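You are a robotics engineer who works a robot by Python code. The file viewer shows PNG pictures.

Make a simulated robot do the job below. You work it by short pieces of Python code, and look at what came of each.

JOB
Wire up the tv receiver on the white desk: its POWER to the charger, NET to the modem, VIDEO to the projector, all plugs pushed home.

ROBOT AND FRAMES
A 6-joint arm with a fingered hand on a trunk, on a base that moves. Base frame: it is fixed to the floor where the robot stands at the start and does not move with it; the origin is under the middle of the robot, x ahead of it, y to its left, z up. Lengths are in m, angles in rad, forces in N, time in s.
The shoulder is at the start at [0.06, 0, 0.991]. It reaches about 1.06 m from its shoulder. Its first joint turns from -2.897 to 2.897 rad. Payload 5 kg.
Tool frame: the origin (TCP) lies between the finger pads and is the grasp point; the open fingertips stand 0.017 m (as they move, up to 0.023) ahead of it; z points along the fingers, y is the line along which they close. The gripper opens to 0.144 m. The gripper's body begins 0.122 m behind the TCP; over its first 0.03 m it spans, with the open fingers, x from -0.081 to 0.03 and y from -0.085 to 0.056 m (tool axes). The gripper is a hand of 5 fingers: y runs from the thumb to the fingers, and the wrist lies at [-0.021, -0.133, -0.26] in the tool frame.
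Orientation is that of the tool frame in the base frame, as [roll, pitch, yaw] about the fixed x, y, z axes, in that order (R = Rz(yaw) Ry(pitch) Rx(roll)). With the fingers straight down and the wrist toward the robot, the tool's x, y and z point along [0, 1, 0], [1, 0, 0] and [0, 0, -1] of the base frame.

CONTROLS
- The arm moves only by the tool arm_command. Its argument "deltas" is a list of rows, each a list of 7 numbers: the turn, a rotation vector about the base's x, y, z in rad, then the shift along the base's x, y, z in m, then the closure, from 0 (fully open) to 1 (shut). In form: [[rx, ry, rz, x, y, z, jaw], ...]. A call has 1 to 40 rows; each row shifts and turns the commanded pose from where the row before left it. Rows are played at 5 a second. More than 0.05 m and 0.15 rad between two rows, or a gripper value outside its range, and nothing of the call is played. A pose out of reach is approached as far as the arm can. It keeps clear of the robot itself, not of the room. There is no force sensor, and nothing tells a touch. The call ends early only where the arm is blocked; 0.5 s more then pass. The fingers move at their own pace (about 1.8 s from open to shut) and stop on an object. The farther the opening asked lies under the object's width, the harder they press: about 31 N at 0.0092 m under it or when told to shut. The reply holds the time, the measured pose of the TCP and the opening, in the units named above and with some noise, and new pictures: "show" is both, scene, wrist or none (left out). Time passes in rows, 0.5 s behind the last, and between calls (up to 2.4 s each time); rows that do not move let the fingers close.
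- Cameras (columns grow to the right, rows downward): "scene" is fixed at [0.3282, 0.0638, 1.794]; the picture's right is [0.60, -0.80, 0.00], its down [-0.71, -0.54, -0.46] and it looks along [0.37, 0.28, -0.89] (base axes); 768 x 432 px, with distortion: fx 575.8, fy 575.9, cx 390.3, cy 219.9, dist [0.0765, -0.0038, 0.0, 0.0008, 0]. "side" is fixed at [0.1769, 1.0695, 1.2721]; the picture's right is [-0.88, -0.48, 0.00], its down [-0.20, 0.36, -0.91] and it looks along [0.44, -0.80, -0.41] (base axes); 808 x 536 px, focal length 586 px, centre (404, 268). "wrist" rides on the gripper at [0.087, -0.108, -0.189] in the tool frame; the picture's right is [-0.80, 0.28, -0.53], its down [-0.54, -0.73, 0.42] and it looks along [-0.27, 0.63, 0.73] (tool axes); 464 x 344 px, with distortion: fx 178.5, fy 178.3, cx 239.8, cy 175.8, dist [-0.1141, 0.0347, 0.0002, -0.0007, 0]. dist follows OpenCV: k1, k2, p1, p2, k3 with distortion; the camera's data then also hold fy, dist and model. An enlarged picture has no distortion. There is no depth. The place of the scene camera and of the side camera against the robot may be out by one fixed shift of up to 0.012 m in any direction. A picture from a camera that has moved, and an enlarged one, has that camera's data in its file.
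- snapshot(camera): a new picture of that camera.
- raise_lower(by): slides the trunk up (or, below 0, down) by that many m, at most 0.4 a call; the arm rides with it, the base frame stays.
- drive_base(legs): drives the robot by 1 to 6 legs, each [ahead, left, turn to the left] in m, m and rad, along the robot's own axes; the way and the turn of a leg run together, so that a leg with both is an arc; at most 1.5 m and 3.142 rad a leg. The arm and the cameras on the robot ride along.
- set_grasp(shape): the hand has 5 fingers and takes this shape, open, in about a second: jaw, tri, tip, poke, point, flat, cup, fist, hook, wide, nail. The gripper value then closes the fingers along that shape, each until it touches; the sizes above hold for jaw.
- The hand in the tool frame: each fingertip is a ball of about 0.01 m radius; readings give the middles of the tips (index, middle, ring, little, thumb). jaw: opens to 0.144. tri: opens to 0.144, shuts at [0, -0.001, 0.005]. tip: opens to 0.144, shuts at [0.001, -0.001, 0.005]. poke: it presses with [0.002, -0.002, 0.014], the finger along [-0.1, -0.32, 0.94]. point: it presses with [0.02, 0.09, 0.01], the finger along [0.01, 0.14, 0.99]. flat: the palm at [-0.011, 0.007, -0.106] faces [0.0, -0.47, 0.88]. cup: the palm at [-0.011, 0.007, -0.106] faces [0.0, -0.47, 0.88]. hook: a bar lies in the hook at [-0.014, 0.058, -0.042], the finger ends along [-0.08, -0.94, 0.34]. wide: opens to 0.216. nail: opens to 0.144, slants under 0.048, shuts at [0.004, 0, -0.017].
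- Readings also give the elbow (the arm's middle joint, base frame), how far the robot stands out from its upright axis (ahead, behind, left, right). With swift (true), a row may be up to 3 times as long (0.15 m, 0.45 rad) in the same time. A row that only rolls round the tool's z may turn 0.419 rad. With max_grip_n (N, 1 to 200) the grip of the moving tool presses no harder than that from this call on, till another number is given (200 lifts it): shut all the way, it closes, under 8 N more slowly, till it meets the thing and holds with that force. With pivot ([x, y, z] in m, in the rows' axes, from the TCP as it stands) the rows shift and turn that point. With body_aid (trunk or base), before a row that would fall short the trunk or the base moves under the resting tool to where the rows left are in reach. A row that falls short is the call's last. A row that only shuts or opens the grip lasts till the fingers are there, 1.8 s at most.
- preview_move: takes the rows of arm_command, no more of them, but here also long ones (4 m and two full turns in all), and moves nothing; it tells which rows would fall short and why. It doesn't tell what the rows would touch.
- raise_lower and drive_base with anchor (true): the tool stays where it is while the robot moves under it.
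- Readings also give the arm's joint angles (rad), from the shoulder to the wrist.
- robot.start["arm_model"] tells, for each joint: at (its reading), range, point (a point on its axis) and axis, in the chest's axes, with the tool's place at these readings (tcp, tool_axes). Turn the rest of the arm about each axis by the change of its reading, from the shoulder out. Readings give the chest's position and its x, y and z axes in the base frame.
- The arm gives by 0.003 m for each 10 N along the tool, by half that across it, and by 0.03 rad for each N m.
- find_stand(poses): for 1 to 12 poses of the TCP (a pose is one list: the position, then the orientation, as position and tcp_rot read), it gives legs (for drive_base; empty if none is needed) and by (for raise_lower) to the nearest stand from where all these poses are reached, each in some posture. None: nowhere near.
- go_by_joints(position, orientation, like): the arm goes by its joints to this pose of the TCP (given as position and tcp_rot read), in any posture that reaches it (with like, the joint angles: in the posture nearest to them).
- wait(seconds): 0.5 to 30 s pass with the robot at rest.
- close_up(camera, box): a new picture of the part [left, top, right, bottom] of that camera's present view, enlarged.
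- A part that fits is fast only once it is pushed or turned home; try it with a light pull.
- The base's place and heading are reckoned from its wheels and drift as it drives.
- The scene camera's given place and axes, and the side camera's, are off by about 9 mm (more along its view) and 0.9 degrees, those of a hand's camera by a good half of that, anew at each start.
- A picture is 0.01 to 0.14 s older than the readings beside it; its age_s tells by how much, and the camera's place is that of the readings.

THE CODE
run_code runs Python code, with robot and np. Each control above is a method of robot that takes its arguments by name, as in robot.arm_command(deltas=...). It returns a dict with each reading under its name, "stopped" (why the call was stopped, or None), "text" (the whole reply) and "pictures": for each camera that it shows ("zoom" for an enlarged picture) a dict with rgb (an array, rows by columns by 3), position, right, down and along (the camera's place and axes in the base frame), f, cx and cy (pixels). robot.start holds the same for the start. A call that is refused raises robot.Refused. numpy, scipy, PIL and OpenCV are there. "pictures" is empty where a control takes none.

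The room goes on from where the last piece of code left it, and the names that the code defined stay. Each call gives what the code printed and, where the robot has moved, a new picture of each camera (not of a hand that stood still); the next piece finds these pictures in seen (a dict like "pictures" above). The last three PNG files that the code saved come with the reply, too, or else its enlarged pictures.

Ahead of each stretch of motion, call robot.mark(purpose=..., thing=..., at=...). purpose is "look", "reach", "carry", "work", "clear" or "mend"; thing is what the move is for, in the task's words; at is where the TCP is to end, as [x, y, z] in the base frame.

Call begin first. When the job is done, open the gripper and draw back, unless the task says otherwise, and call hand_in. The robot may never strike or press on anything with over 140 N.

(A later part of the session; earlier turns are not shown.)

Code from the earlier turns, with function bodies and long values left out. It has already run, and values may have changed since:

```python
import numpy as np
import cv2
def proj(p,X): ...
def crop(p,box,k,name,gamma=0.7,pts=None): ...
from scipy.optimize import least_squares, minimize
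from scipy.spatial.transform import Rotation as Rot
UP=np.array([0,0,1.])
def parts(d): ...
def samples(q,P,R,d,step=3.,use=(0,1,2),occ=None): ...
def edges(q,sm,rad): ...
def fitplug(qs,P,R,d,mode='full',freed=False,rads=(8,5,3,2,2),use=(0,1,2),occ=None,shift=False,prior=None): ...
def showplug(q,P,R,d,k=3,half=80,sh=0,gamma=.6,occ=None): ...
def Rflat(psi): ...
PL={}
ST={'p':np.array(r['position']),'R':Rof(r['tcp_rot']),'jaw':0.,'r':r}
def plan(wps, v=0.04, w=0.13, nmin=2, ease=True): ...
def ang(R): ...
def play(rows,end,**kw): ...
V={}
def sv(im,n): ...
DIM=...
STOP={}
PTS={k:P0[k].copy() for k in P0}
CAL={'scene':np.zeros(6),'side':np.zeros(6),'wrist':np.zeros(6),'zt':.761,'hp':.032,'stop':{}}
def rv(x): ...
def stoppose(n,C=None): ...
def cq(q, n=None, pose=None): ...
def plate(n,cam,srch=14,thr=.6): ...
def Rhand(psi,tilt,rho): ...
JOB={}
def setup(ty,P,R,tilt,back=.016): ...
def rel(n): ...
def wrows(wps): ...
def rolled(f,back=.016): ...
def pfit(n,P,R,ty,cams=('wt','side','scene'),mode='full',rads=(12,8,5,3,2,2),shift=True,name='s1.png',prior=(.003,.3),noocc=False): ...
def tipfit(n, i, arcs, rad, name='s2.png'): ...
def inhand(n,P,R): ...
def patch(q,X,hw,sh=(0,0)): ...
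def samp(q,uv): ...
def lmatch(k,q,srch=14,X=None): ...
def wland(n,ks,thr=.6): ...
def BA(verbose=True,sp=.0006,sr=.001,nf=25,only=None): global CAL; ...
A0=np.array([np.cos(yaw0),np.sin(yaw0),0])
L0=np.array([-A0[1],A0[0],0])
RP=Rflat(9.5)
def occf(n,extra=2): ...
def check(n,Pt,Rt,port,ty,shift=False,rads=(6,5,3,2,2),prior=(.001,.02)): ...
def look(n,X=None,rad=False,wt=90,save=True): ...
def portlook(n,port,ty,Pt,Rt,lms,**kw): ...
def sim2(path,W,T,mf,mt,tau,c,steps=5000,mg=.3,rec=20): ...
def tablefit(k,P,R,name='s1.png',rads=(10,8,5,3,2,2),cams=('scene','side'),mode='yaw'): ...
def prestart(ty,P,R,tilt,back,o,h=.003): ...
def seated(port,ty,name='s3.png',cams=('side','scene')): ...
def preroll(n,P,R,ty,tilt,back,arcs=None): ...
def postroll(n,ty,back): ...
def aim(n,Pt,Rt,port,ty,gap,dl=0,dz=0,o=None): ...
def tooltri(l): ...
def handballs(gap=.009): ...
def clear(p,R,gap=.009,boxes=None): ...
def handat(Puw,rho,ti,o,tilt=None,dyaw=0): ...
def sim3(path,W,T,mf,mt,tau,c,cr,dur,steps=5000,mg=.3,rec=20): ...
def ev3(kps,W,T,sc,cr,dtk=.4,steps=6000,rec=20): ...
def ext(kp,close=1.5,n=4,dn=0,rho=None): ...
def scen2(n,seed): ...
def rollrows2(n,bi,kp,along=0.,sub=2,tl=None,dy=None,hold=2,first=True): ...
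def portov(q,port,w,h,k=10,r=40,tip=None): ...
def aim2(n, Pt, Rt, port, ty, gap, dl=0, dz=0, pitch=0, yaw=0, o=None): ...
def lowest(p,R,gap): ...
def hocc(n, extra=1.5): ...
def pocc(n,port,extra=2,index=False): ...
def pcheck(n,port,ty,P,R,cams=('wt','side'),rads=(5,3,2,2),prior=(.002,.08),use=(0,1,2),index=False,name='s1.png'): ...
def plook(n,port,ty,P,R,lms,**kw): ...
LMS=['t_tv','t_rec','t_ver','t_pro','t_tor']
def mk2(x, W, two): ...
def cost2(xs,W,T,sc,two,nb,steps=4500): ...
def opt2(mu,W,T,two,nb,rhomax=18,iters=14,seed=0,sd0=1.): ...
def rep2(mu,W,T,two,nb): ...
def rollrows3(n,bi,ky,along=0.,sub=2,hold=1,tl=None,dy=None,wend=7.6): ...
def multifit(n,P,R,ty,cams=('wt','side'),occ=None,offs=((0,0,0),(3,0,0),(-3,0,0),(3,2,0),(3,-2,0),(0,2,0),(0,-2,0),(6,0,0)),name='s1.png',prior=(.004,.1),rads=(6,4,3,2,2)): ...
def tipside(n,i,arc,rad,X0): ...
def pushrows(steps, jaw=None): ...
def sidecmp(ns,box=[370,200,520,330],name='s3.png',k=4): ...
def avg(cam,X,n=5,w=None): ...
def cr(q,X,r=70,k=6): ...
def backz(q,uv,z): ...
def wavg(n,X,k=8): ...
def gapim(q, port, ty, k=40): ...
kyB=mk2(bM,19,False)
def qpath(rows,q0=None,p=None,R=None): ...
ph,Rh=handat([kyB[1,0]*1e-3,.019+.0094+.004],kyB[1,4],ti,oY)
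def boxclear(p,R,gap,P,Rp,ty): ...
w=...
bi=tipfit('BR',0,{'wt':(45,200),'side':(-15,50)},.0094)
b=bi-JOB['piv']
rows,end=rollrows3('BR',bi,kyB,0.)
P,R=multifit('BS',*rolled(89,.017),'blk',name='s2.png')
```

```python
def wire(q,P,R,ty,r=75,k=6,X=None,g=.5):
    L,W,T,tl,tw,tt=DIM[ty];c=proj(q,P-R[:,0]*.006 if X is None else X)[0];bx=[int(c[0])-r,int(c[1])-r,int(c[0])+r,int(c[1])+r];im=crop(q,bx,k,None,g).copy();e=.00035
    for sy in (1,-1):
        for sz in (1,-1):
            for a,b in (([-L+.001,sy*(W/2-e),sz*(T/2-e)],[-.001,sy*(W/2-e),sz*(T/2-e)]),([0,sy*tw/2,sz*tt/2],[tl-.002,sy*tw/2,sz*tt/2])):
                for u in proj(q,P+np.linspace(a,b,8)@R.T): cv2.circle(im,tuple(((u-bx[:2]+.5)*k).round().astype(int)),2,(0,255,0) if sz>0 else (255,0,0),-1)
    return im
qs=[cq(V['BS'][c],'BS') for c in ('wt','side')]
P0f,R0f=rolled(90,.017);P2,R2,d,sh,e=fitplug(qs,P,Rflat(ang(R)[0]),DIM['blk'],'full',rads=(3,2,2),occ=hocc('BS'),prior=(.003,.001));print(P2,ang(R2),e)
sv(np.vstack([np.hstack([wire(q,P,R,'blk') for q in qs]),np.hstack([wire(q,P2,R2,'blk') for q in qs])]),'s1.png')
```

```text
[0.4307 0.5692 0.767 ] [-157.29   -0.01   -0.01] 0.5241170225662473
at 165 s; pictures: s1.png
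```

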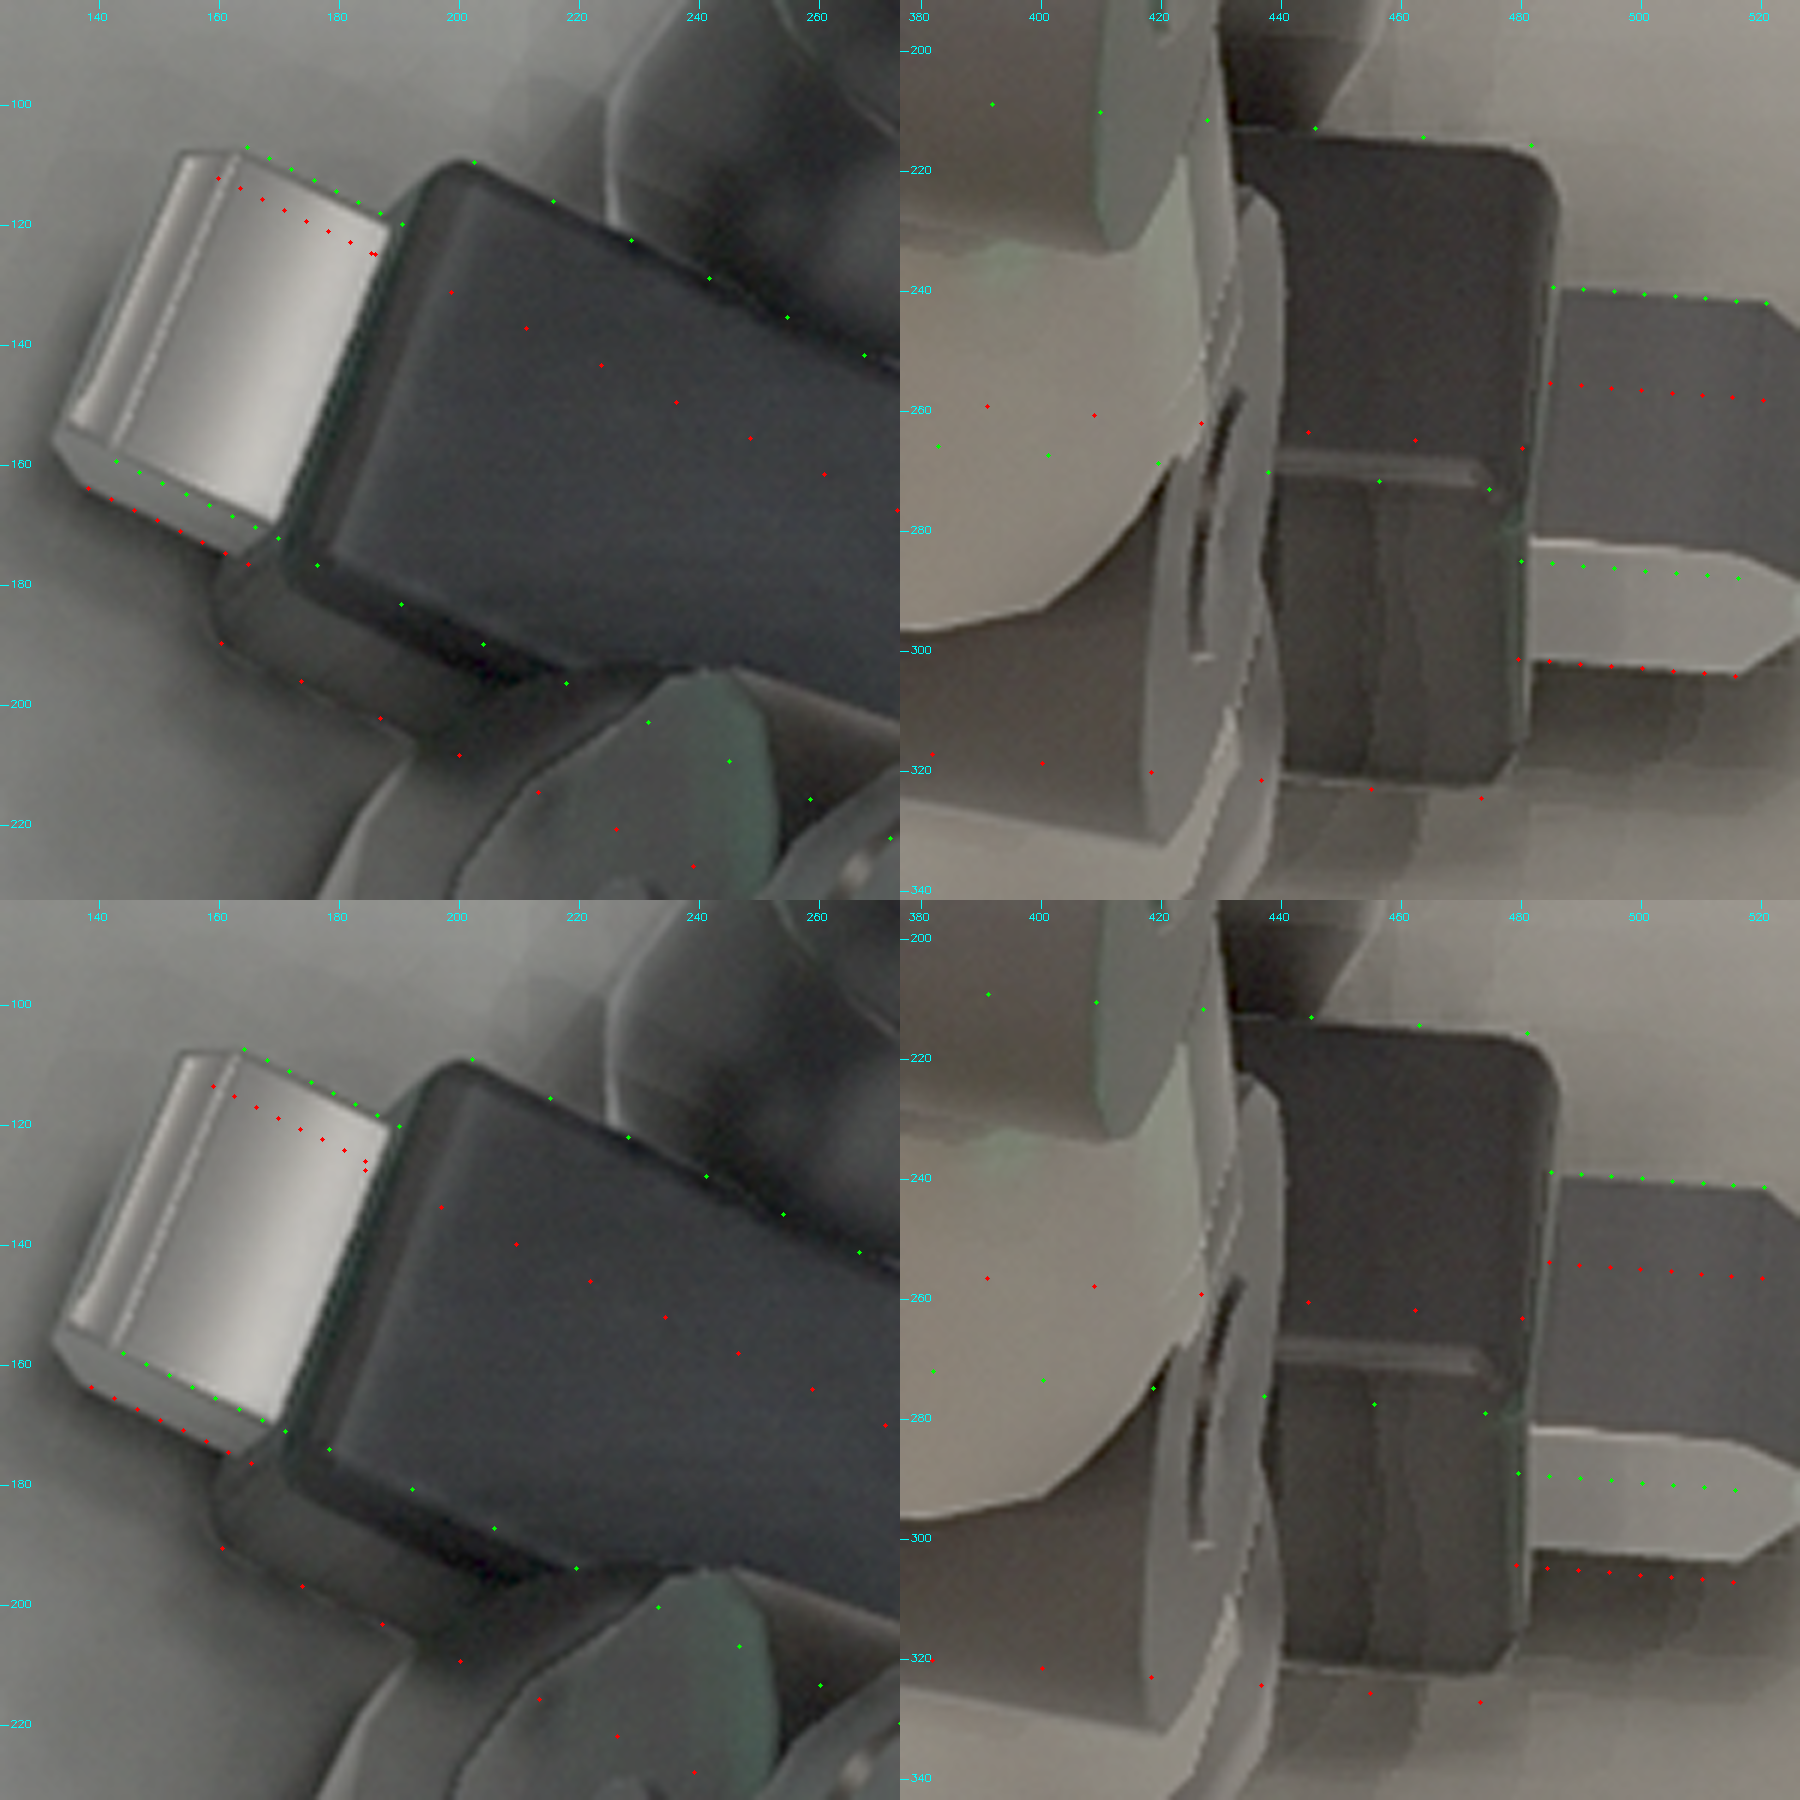

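```python
DIM['blk']=np.array([.0276,.019,.013,.0092,.0139,.0045])
P,R=multifit('BS',P,R,'blk',name='s2.png',offs=((0,0,0),));Pt,Rt=inhand('BS',P,R)
oQ=RP@np.array([-1,-1.8,1.])*1e-3
pa,Ra=aim('BS',Pt,Rt,'vid','blk',.008,dz=.001,o=oQ);print(pa,ang(RP.T@Ra@Rot.from_euler('x',180,degrees=True).as_matrix()),clear(pa+oQ+A0*.0172,Ra,.018))
p0=ST['p'].copy()
w=[(p0+UP*.03,Rhand(201,8,-3),None),(np.array([.51,.585,.86]),Rhand(163,7,-4),None),(np.array([.595,.575,.895]),Rhand(115,5,-6),None),(np.array([.675,.50,.895]),Rhand(65,5,-6),None),(np.array([.735,.385,.862]),Rhand(28,7,-5),None),(pa-A0*.022+UP*.018+L0*.008,Ra,None),(pa,Ra,None)]
ST0=dict(ST);r1,e1=wrows([(p0+UP*.0015,None,1.)]);ST.update(p=e1[0],jaw=1.);r2,end=plan(w,v=.035,w=.135);ST.update(ST0);rows=np.vstack([r1,r2]);print(len(rows))
qpath(rows);print(robot.preview_move(deltas=rows[:40].tolist())['text'])
```

```text
score 0.65 front [0.4307 0.569  0.7671] [-157.22   -0.63   -5.07] mid height 0.0067
in hand: front [16.5 -0.4 12.3] angles [ 1.09 -8.61 -4.62] tips in plug frame [array([-16.6, -19.1,   3.1]), array([-16.8,  18.7,   7.1])]
[0.7914 0.2906 0.8021] [-1.8   8.49  4.84] [(np.float64(4.4), 'index', 'rcv'), (np.float64(4.4), 'thumb', 'rcv'), (np.float64(4.9), 'index2', 'rcv')]
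32
[0.447 0.579 0.774] [-0.21  0.16  2.    0.19  1.56 -2.43] dq 0.01 e 0.0000 (np.float64(222.3), 'wrist', 'mod')
[0.447 0.579 0.782] [-0.21  0.15  1.99  0.17  1.57 -2.41] dq 0.02 e 0.0000 (np.float64(227.2), 'wrist', 'mod')
[0.447 0.579 0.8  ] [-0.23  0.11  1.97  0.13  1.58 -2.35] dq 0.06 e 0.0000 (np.float64(240.3), 'wrist', 'mod')
[0.45  0.579 0.816] [-0.22  0.07  1.98  0.15  1.56 -2.25] dq 0.10 e 0.0000 (np.float64(241.5), 'curl', 'mod')
[0.459 0.581 0.83 ] [-0.21  0.03  1.98  0.18  1.51 -2.13] dq 0.12 e 0.0000 (np.float64(229.0), 'curl', 'mod')
[0.474 0.582 0.841] [-0.2   0.02  1.97  0.22  1.46 -2.  ] dq 0.13 e 0.0000 (np.float64(213.0), 'curl', 'mod')
[0.49  0.584 0.85 ] [-0.19  0.    1.96  0.24  1.39 -1.87] dq 0.13 e 0.0000 (np.float64(196.4), 'curl', 'mod')
[0.505 0.585 0.857] [-0.18 -0.01  1.95  0.27  1.32 -1.73] dq 0.14 e 0.0000 (np.float64(181.9), 'curl', 'mod')
[0.518 0.585 0.865] [-0.19 -0.02  1.95  0.27  1.25 -1.58] dq 0.15 e 0.0000 (np.float64(171.2), 'curl', 'mod')
[0.531 0.584 0.872] [-0.19 -0.04  1.94  0.26  1.18 -1.42] dq 0.16 e 0.0000 (np.float64(162.0), 'curl', 'mod')
[0.545 0.583 0.88 ] [-0.2  -0.05  1.93  0.24  1.12 -1.25] dq 0.17 e 0.0000 (np.float64(154.2), 'curl', 'mod')
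[0.558 0.581 0.886] [-0.21 -0.05  1.92  0.2   1.06 -1.07] dq 0.18 e 0.0000 (np.float64(147.7), 'curl', 'mod')
[0.571 0.579 0.891] [-0.23 -0.05  1.91  0.14  1.   -0.88] dq 0.19 e 0.0000 (np.float64(142.4), 'curl', 'mod')
[0.584 0.577 0.894] [-0.24 -0.05  1.89  0.06  0.95 -0.68] dq 0.20 e 0.0000 (np.float64(136.8), 'index2', 'mod')
[0.597 0.574 0.895] [-0.26 -0.04  1.88 -0.03  0.92 -0.47] dq 0.21 e 0.0000 (np.float64(123.0), 'index2', 'mod')
[0.609 0.569 0.895] [-0.27 -0.03  1.87 -0.13  0.89 -0.27] dq 0.20 e 0.0000 (np.float64(110.7), 'index2', 'mod')
[0.621 0.561 0.895] [-0.28 -0.02  1.86 -0.23  0.88 -0.08] dq 0.19 e 0.0000 (np.float64(100.1), 'index2', 'mod')
[0.633 0.55  0.895] [-0.28 -0.01  1.84 -0.33  0.89  0.1 ] dq 0.18 e 0.0000 (np.float64(90.9), 'index2', 'mod')
[0.645 0.538 0.895] [-0.28  0.01  1.82 -0.43  0.91  0.27] dq 0.17 e 0.0000 (np.float64(84.7), 'index2', 'mod')
[0.656 0.524 0.895] [-0.28  0.04  1.8  -0.52  0.95  0.43] dq 0.15 e 0.0000 (np.float64(85.0), 'index2', 'mod')
[0.668 0.509 0.895] [-0.27  0.06  1.76 -0.6   0.99  0.56] dq 0.14 e 0.0000 (np.float64(91.1), 'index2', 'mod')
[0.68  0.493 0.895] [-0.26  0.09  1.73 -0.68  1.04  0.69] dq 0.13 e 0.0000 (np.float64(94.0), 'index', 'usbplug')
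[0.692 0.474 0.891] [-0.24  0.12  1.7  -0.74  1.08  0.81] dq 0.12 e 0.0000 (np.float64(88.5), 'index', 'usbplug')
[0.704 0.451 0.885] [-0.22  0.16  1.68 -0.8   1.12  0.92] dq 0.11 e 0.0000 (np.float64(85.4), 'index', 'chg')
[0.716 0.426 0.877] [-0.19  0.2   1.65 -0.85  1.16  1.02] dq 0.10 e 0.0000 (np.float64(76.2), 'index', 'rcv')
[0.728 0.4   0.867] [-0.16  0.25  1.61 -0.89  1.2   1.12] dq 0.09 e 0.0000 (np.float64(67.2), 'index', 'rcv')
[0.739 0.373 0.858] [-0.13  0.3   1.57 -0.92  1.24  1.2 ] dq 0.08 e 0.0000 (np.float64(59.2), 'index', 'rcv')
[0.748 0.338 0.846] [-0.08  0.34  1.54 -0.94  1.25  1.26] dq 0.07 e 0.0000 (np.float64(54.3), 'index', 'rcv')
[0.758 0.307 0.832] [-0.04  0.4   1.5  -0.96  1.27  1.33] dq 0.07 e 0.0000 (np.float64(49.3), 'index', 'rcv')
[0.771 0.294 0.817] [-0.02  0.46  1.44 -0.98  1.3   1.38] dq 0.06 e 0.0000 (np.float64(39.8), 'index', 'rcv')
[0.785 0.291 0.806] [-0.02  0.51  1.4  -0.98  1.3   1.38] dq 0.05 e 0.0000 (np.float64(26.2), 'index', 'rcv')
[0.791 0.291 0.802] [-0.02  0.53  1.37 -0.98  1.3   1.38] dq 0.02 e 0.0000 (np.float64(20.4), 'index', 'rcv')
every row is in reach
fingertips at the last pose, as now bent (base frame): [[0.796, 0.272, 0.796], [0.77, 0.285, 0.868], [0.745, 0.286, 0.877], [0.728, 0.285, 0.884], [0.789, 0.308, 0.801]]
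at 165 s; pictures: scene, wrist, side, s2.png
```

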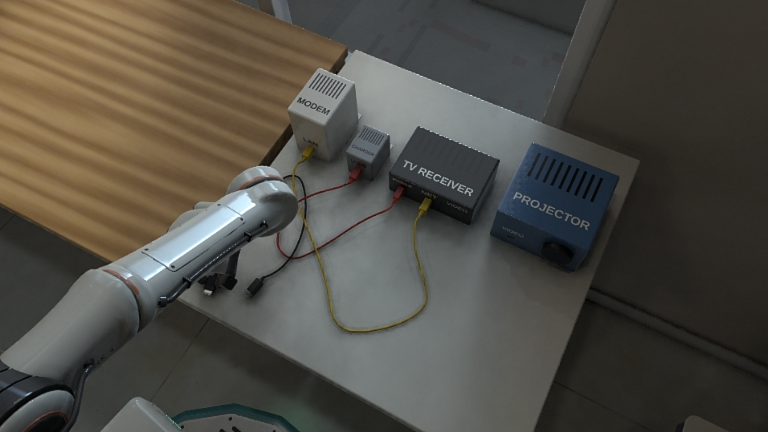

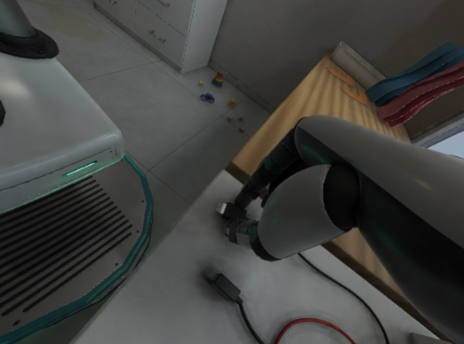

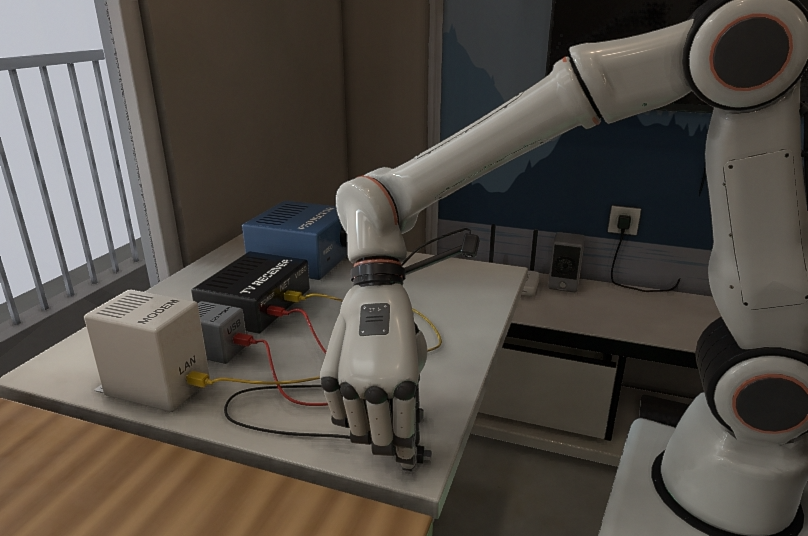

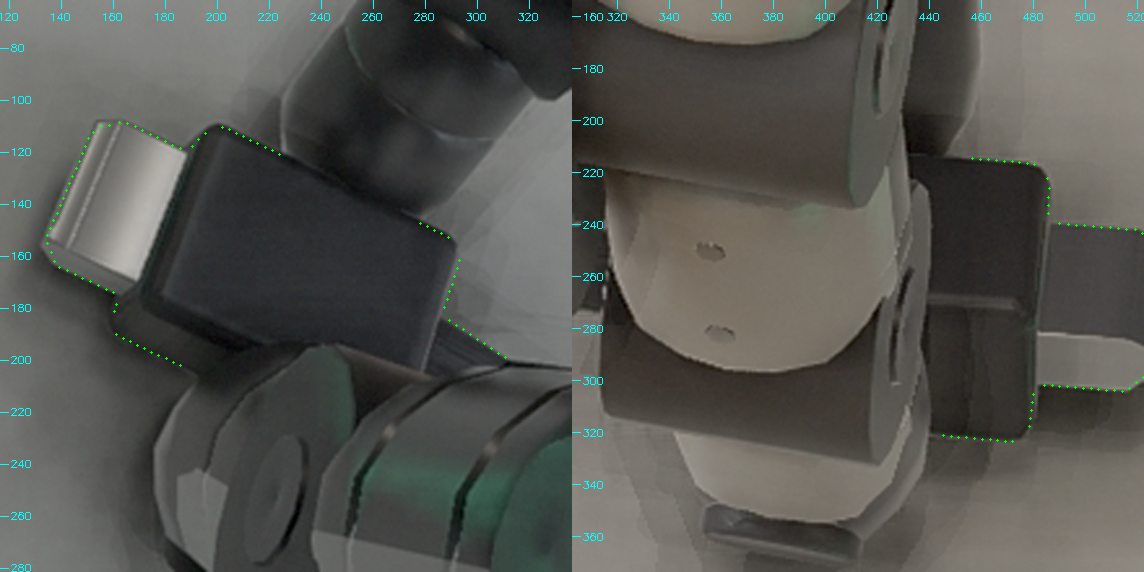

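```python
robot.mark(purpose='carry',thing='black video plug to the receiver VIDEO port',at=pa.tolist())
r=play(rows,end,max_grip_n=12)
p,Rh=ST['p']+oQ,ST['R'];Pg,Rg_=p+Rh@Pt,Rh@Rt
D=look('BT',X=PTS['vid']-A0*.025,save=True);plate('BT','scene');wland('BT',LMS,.55);BA(False,nf=10)
print('true-cmd (in,left,up)',(RP.T@(stoppose('BT')[0]-STOP['BT']['cp'])*1e3).round(1))
```

```text
t 172.4 rows 32 pos [0.7897, 0.2882, 0.8036] err mm [-1.7 -2.4  1.5] rot err deg [-0.03  0.3   0.04] open 0.0128 
 tips [0.0014, 0.0168, 0.0063] [0.0011, -0.0188, 0.0041] q [-0.01, 0.534, 0.0, 1.367, -0.972, 1.302, 1.368]
stop BT cmd [0.7914 0.2906 0.8021] read-cmd [-1.7 -2.4  1.5] cam-cmd [-0.6 -3.8  1.8] rot read [-0.03  0.3   0.04] cam [0.15 0.34 0.03]
plate BT scene [-1.11 -3.58] 0.93
BT t_tv 0.62 [ 4.5 -4.1]
BT t_rec 0.84 [ 3.3 -2. ]
BT t_ver 0.91 [ 2.7 -1.3]
BT t_pro 0.98 [1.4 0.1]
BT t_tor 0.97 [0.6 0.9]
true-cmd (in,left,up) [-0.8 -2.1  1.5]
at 172 s; pictures: scene, wrist, side, s1.png, s2.png, s3.png
```

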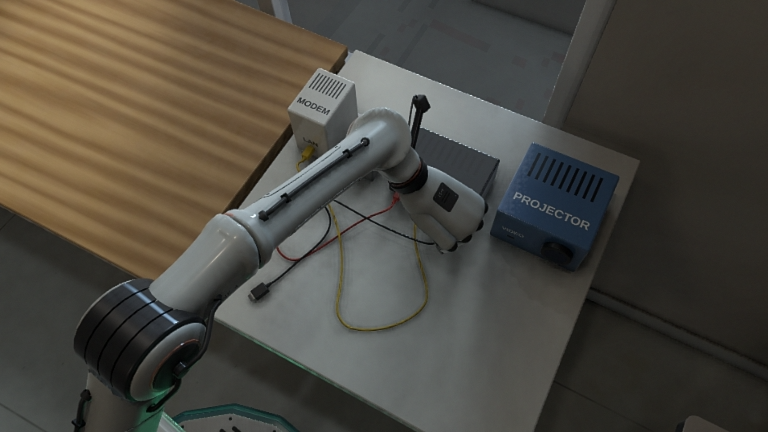

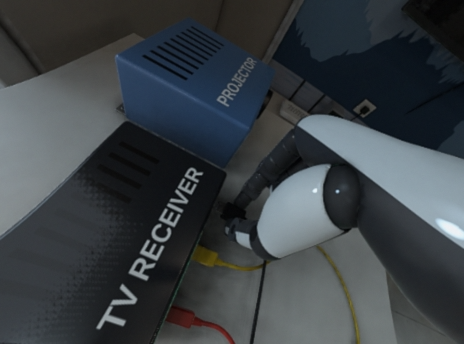

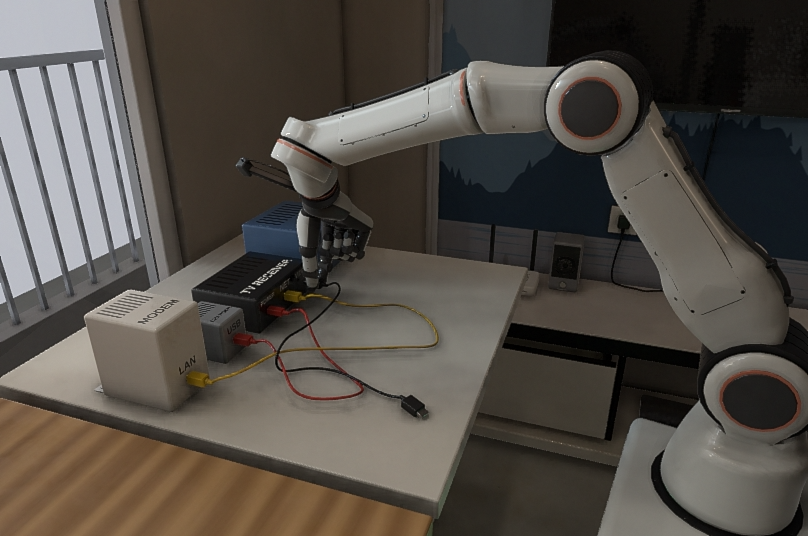

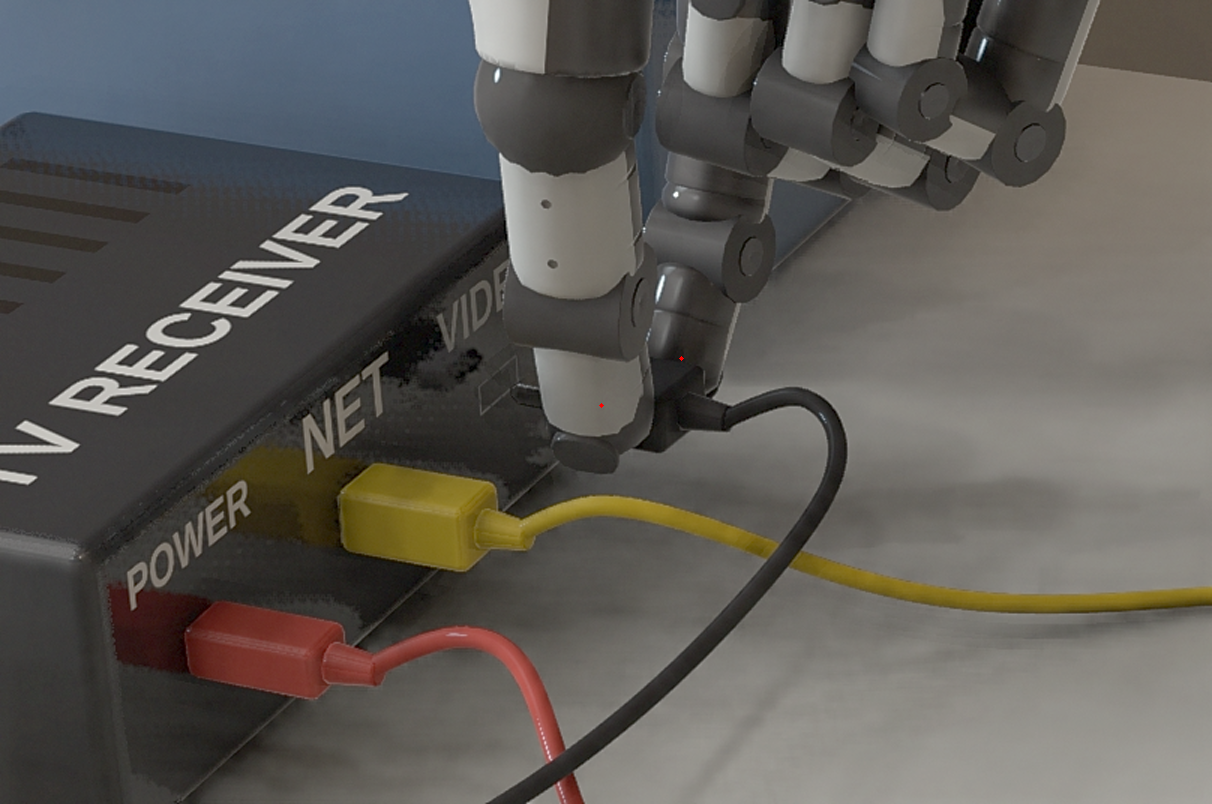

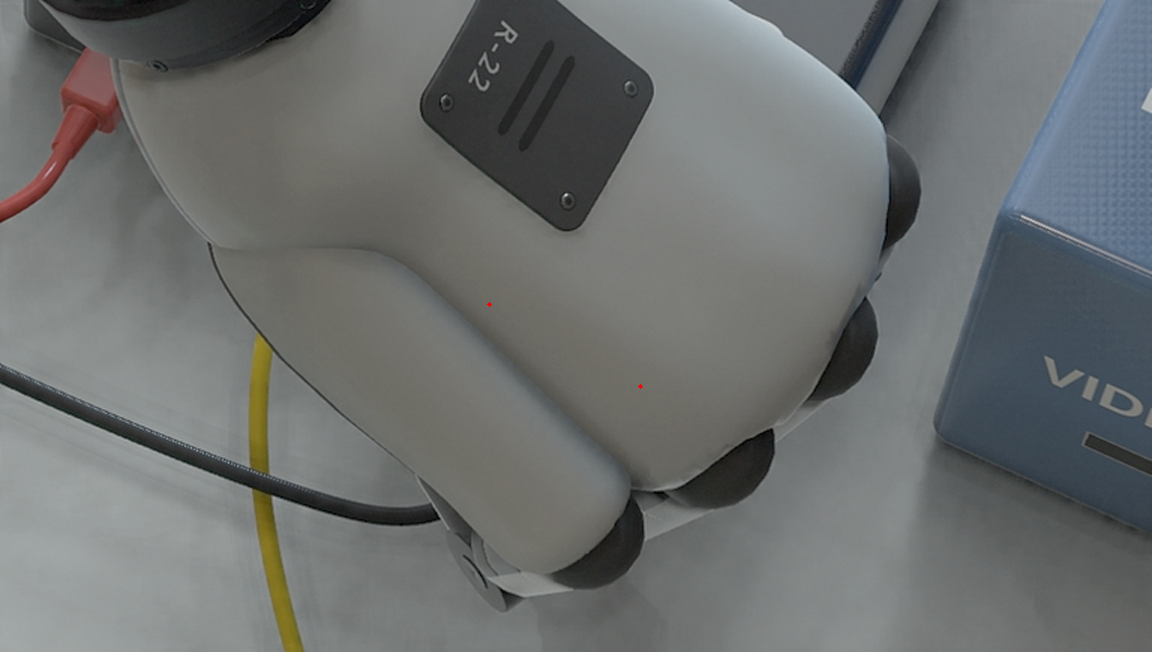

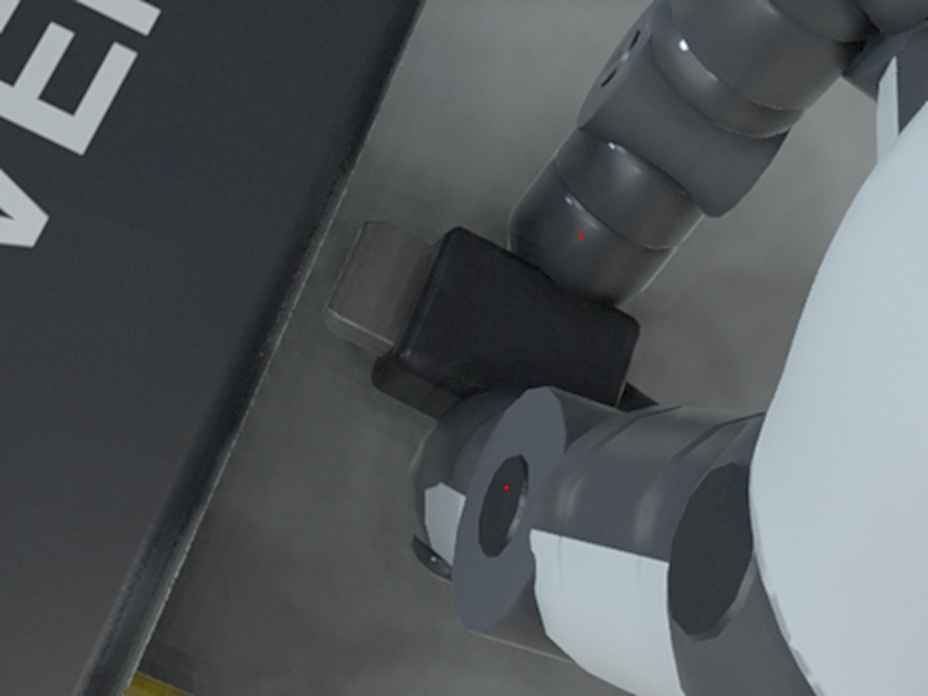

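```python
Pt,Rt,P,R=pcheck('BT','vid','blk',Pg,Rg_,rads=(7,5,3,2,2))
def tipov(q,port,P,R,ty,k=12,r=45,g=.45,pw=.0145,ph=.0051,st=None):
    L,W,T,tl,tw,tt=DIM[ty];c=proj(q,PTS[port]-A0*.005)[0];bx=[int(c[0])-r,int(c[1])-r,int(c[0])+r,int(c[1])+r]
    im=q['rgb'][bx[1]:bx[3],bx[0]:bx[2]].astype(float);hi=st or np.percentile(im,97);im=cv2.resize((np.clip(im/hi,0,1)**.8*255).astype(np.uint8),None,fx=k,fy=k,interpolation=cv2.INTER_CUBIC)
    def dots(X,col):
        for u in proj(q,np.array(X)): cv2.circle(im,tuple(((u-bx[:2]+.5)*k).round().astype(int)),3,col,-1)
    dots([PTS[port]+L0*a*pw/2+UP*b*ph/2 for a in (1,-1) for b in (1,-1)],(0,255,0))
    for sy in (1,-1):
        for sz in (1,-1): dots(P+np.linspace([0,sy*tw/2,sz*tt/2],[tl-.002,sy*tw/2,sz*tt/2],3)@R.T,(255,0,0) if sz>0 else (255,160,0))
    return im
qs_=avg('side',PTS['vid']-A0*.01,12);qw_=wavg('BT',PTS['vid']-A0*.01,8)
sv(np.hstack([tipov(qs_,'vid',P,R,'blk',k=10,r=40),tipov(qw_,'vid',P,R,'blk',k=6,r=67)[:800,:800]]),'s2.png')
sv(tipov(qs_,'vid',P+UP,R,'blk',k=14,r=36),'s3.png')
```

```text
in hand: front [18.  -1.  11.2] angles [ 0.4  -5.79 -1.64] tips in plug frame [array([-17.2, -17.8,   2.7]), array([-17.4,  17.7,   5.9])]
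tip (in,left,up) [-6.45  0.19  3.14] front [-15.64   0.33   2.76] angles [-0.88  2.38  3.31] e 0.24
at 172 s; pictures: s1.png, s2.png, s3.png
```

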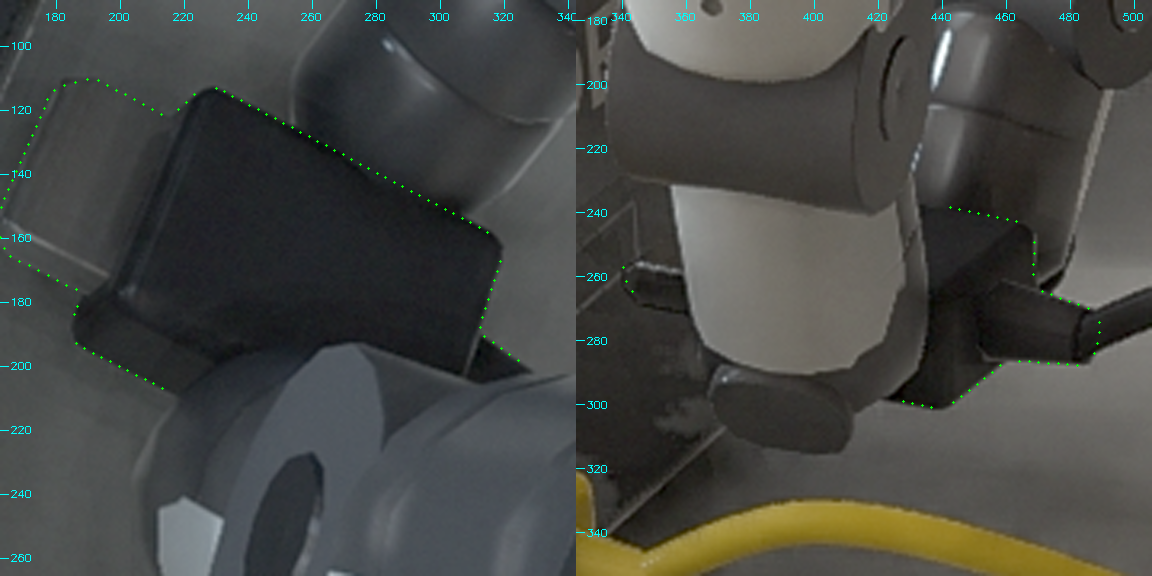

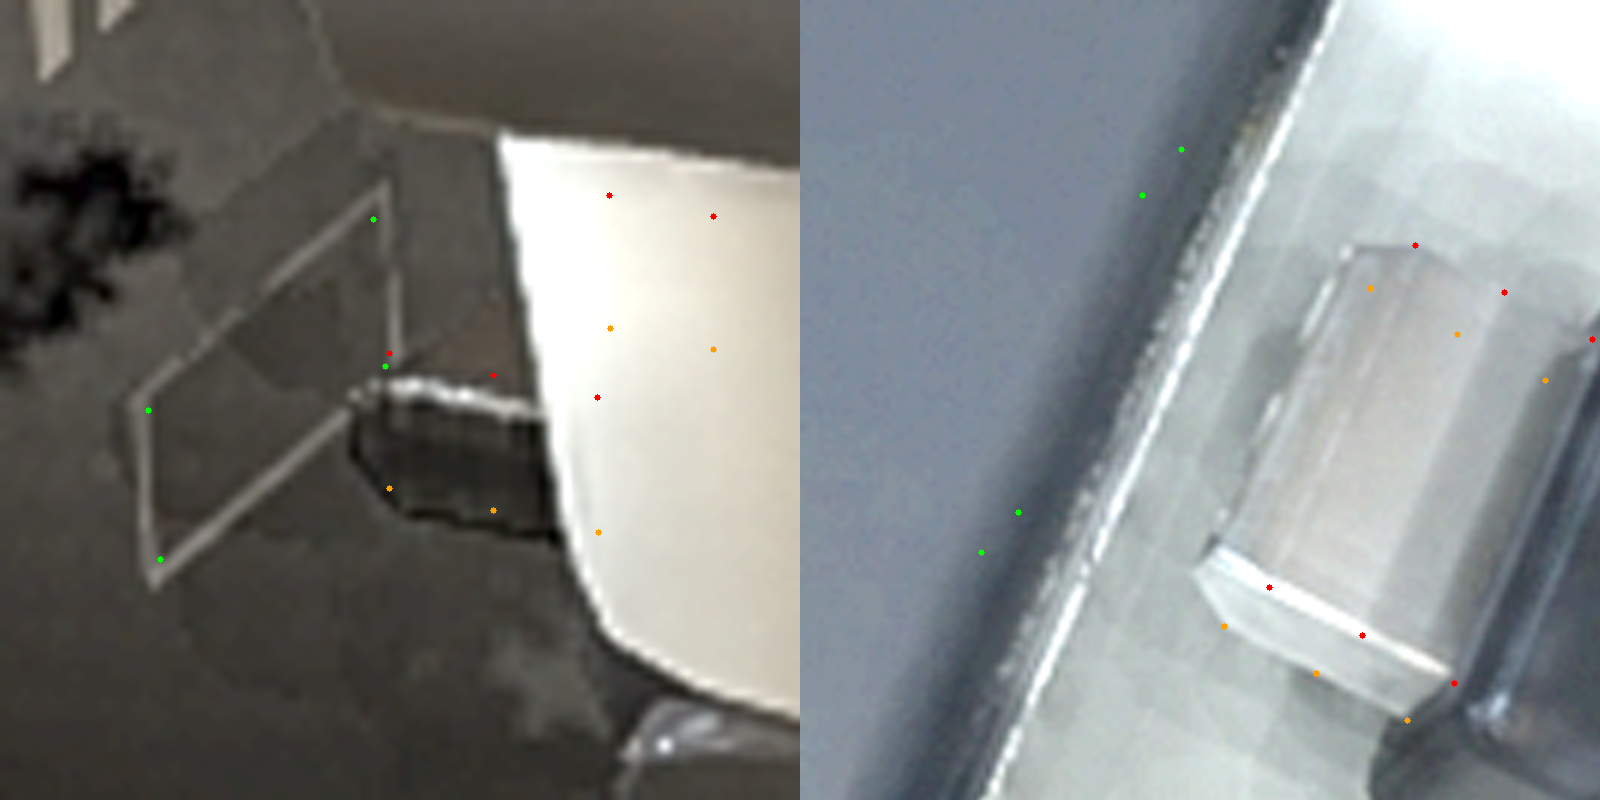

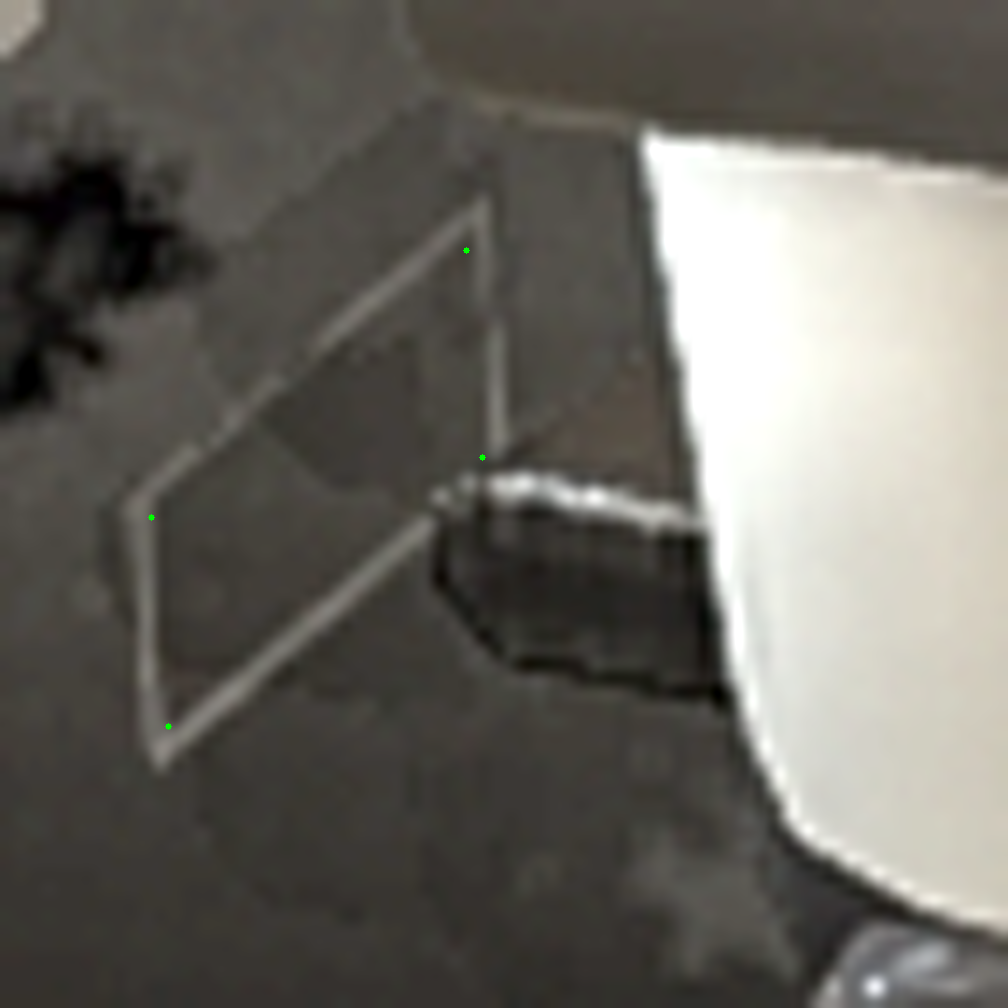

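```python
def org(q,port,r): c=proj(q,PTS[port]-A0*.005)[0];return np.array([int(c[0])-r,int(c[1])-r])
def manfit(qs,P,R,ty,lines,occ,gmin=14,wl=3.):
    d=DIM[ty];pr=parts(d)
    for rad in (3,2,1.5):
        D=[]
        for q in qs:
            sm=samples(q,P,R,d,use=(0,2),occ=occ);t,g=edges(q,sm,rad);D.append((sm,sm[:,4:6]+t[:,None]*sm[:,6:8],np.clip((g-gmin/2)/gmin,0,1)))
        def f(x):
            P1=P+x[:3]*1e-3;R1=rv(x[3:]*.03)@R;res=[x*.05]
            for q,(sm,tg,w) in zip(qs,D):
                X=np.array([pr[int(k)][int(a)]*(1-s)+pr[int(k)][int(b)]*s for k,a,b,s in sm[:,:4]]);res.append(((proj(q,P1+X@R1.T)-tg)*sm[:,6:8]).sum(1)*w)
            for q,sy,sz,pts in lines:
                u=proj(q,P1+np.array([[0,sy*d[4]/2,sz*d[5]/2],[d[3],sy*d[4]/2,sz*d[5]/2]])@R1.T);e=u[1]-u[0];n=np.array([e[1],-e[0]])/np.linalg.norm(e);res.append((np.array(pts)-u[0])@n*wl)
            return np.concatenate(res)
        r=least_squares(f,np.zeros(6),loss='soft_l1',f_scale=1);P=P+r.x[:3]*1e-3;R=rv(r.x[3:]*.03)@R
    n=sum(len(l[3]) for l in lines);print('line res px',(r.fun[-n:]/wl).round(1),'med',np.median(np.abs(r.fun[6:-n])).round(2));return P,R
def rep(n,port,ty,P,R):
    Pt,Rt=inhand(n,P,R);print('tip (in,left,up)',(RP.T@(P+R[:,0]*DIM[ty][3]-PTS[port])*1e3).round(2),'front',(RP.T@(P-PTS[port])*1e3).round(2),'angles',ang(RP.T@R));return Pt,Rt
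os_=org(qs_,'vid',40);ow_=org(qw_,'vid',67);cs=lambda *a:[os_+np.array(u)/10-.5 for u in a];cw=lambda *a:[ow_+(np.array(u)-[800,0])/6-.5 for u in a]
lines=[(qs_,1,1,cs((420,385),(535,410))),(qs_,1,-1,cs((410,518),(545,543))),(qw_,1,1,cw((1275,581),(1440,668))),(qw_,1,-1,cw((1235,625),(1400,708))),(qw_,-1,1,cw((1420,250),(1460,270)))]
P,R=manfit([qw_,qs_],P,R,'blk',lines,pocc('BT','vid',index=False));Pt,Rt=rep('BT','vid','blk',P,R)
sv(np.hstack([tipov(qs_,'vid',P,R,'blk',k=10,r=40),tipov(qw_,'vid',P,R,'blk',k=6,r=67)[:800,:800]]),'s2.png')
sv(np.hstack([showplug(q,P,R,DIM['blk'],4,90,occ=pocc('BT','vid',index=False)) for q in (qw_,qs_)]),'s1.png')
```

```text
line res px [ 0.   0.4 -0.1 -0.  -0.1  0.  -0.2 -0.6  0.4  0.2] med 0.2
in hand: front [17.7 -0.4 12.3] angles [-1.02 -8.05 -0.46] tips in plug frame [array([-16.7, -17.5,   3.6]), array([-17.9,  18.1,   5.9])]
tip (in,left,up) [-6.58 -0.57  1.56] front [-15.78  -0.24   1.56] angles [-2.09  0.    4.69]
at 172 s; pictures: s2.png, s1.png
```

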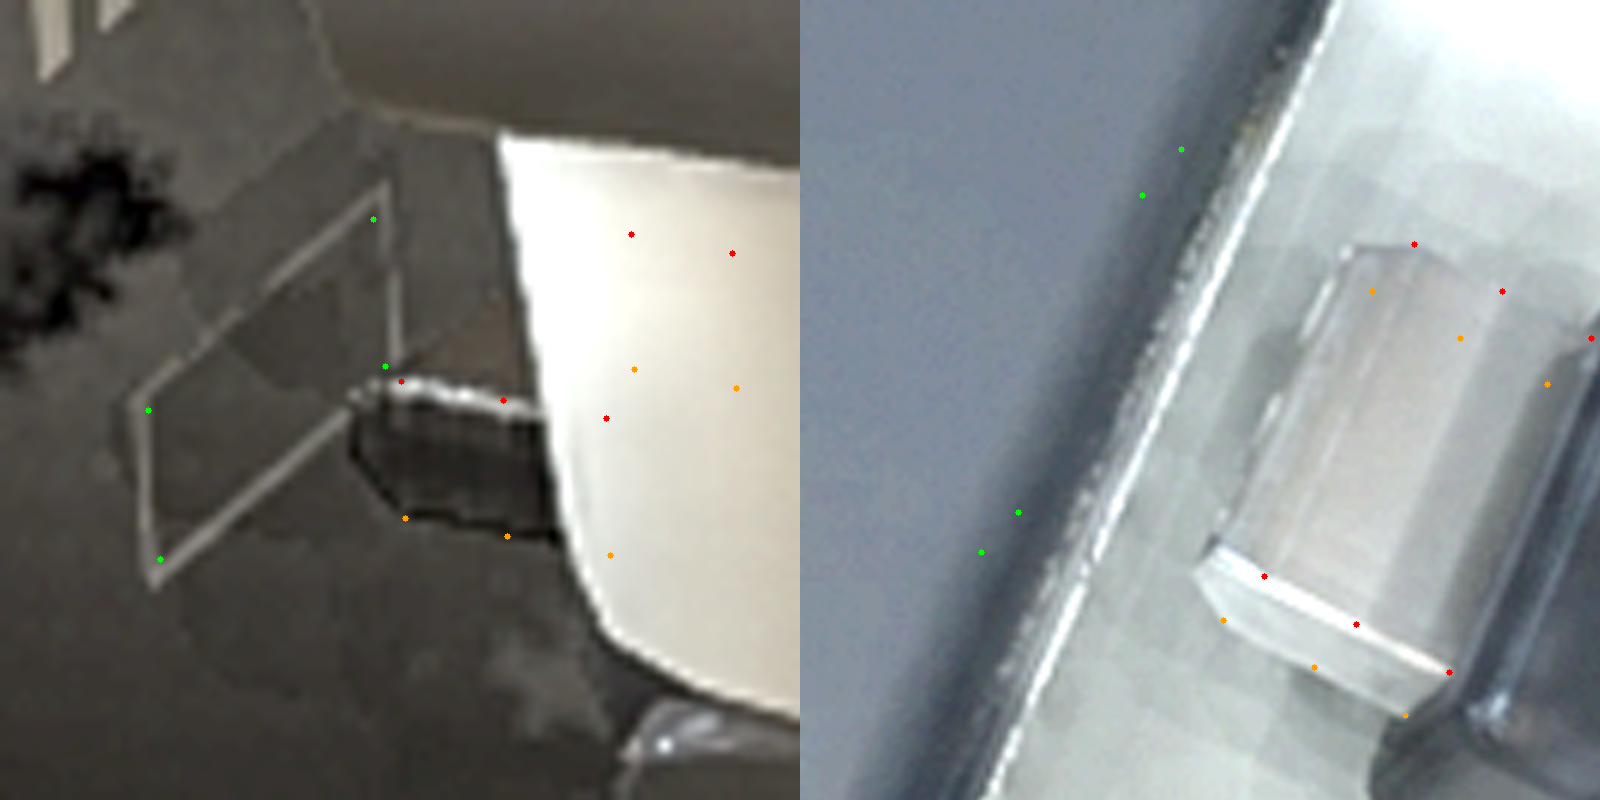

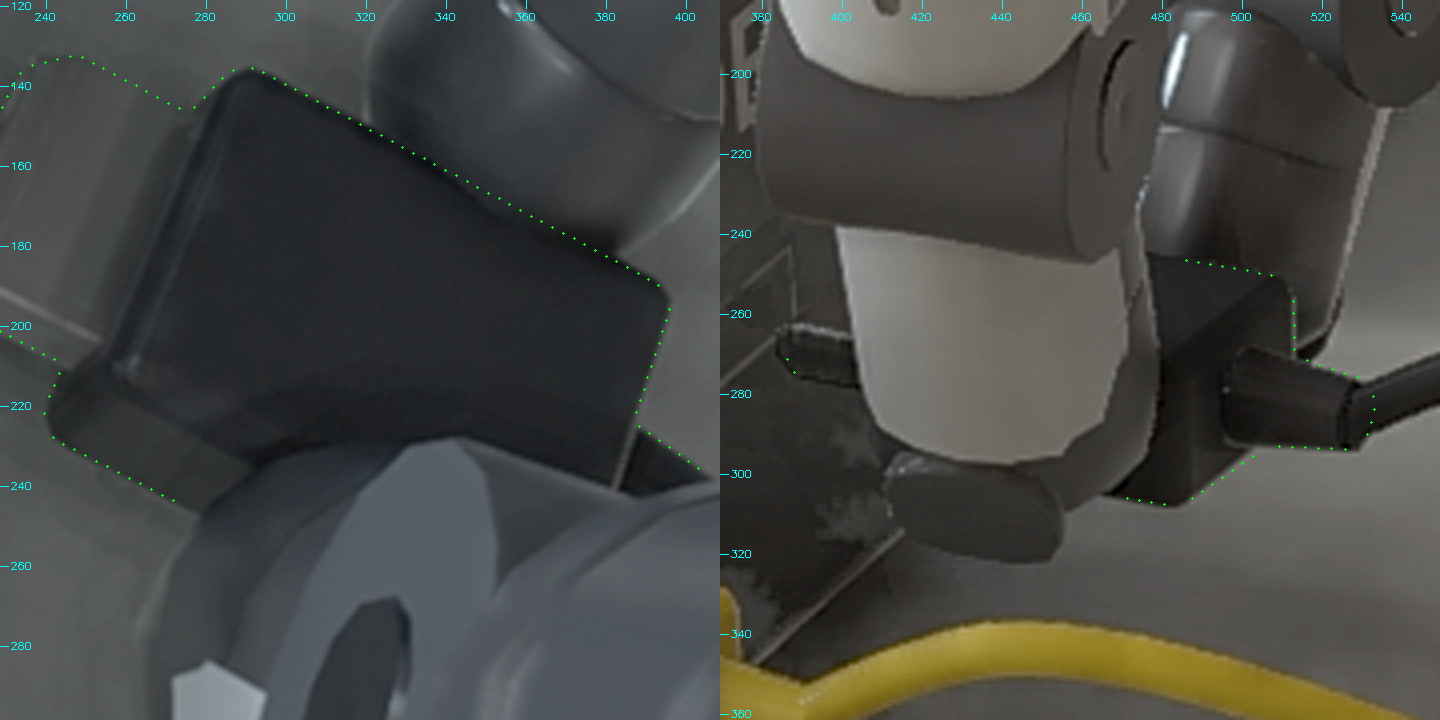

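```python
w=[(*aim2('BT',Pt,Rt,'vid','blk',g,dz=.00015),None) for g in (.004,.002,.0002,-.0015,-.003,-.0045,-.0045)]
w.insert(0,((ST['p']+w[0][0])/2,rv(Rot.from_matrix(w[0][1]@ST['R'].T).as_rotvec()/2)@ST['R'],None))
rows,end=wrows(w);print((rows[:,3:6]@RP*1e3).round(1).tolist())
robot.mark(purpose='work',thing='black video plug into the receiver VIDEO port',at=end[0].tolist())
r=play(rows,end)
p,Rh=stoppose('BT');Pg,Rg_=ST['p']+(p-STOP['BT']['cp'])+ST['R']@Pt,ST['R']@Rt
Pt,Rt,P,R=plook('BU','vid','blk',Pg,Rg_,LMS,use=(0,2))
qs_=avg('side',PTS['vid']-A0*.01,10);qw_=wavg('BU',PTS['vid']-A0*.01,6)
sv(np.hstack([tipov(qs_,'vid',P,R,'blk',k=10,r=40),tipov(qw_,'vid',P,R,'blk',k=6,r=67)[:800,:800]]),'s3.png')
```

```text
[[1.3, 0.2, -0.7], [1.3, 0.2, -0.7], [2.0, 0.0, 0.0], [1.8, -0.0, 0.0], [1.7, -0.0, 0.0], [1.5, -0.0, 0.0], [1.5, 0.0, 0.0], [0.0, 0.0, 0.0]]
t 174.0 rows 8 pos [0.8019, 0.2908, 0.8039] err mm [-0.4 -2.   3.1] rot err deg [0.12 0.38 0.11] open 0.0124 
 tips [0.0014, 0.0168, 0.0063] [0.0002, -0.018, 0.0042] q [-0.044, 0.553, 0.0, 1.363, -1.068, 1.297, 1.407]
stop BU cmd [0.8023 0.2928 0.8008] read-cmd [-0.4 -2.   3.1] cam-cmd [-0.8 -4.1  2.9] rot read [0.12 0.38 0.11] cam [0.06 0.36 0.21]
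plate BU scene [-2.88  0.19] 0.95
BU t_tv 0.61 [-0.8 -2.5]
BU t_rec 0.84 [-1.4 -1.7]
BU t_ver 0.92 [-1.6 -1.9]
BU t_pro 0.98 [-2.4 -1.4]
BU t_tor 0.96 [-2.5 -1.1]
true-cmd (in,left,up) [-1.7 -2.6  2.4]
in hand: front [16.6 -1.  12.6] angles [ 2.09 -8.73  0.11] tips in plug frame [array([-16.6, -17.2,   3.9]), array([-16.8,  17.6,   5.9])]
tip (in,left,up) [2.42 0.57 0.48] front [-6.77  0.06  0.58] angles [ 3.17 -0.64  0.04] e 0.21
at 174 s; pictures: scene, wrist, side, s2.png, s1.png, s3.png
```

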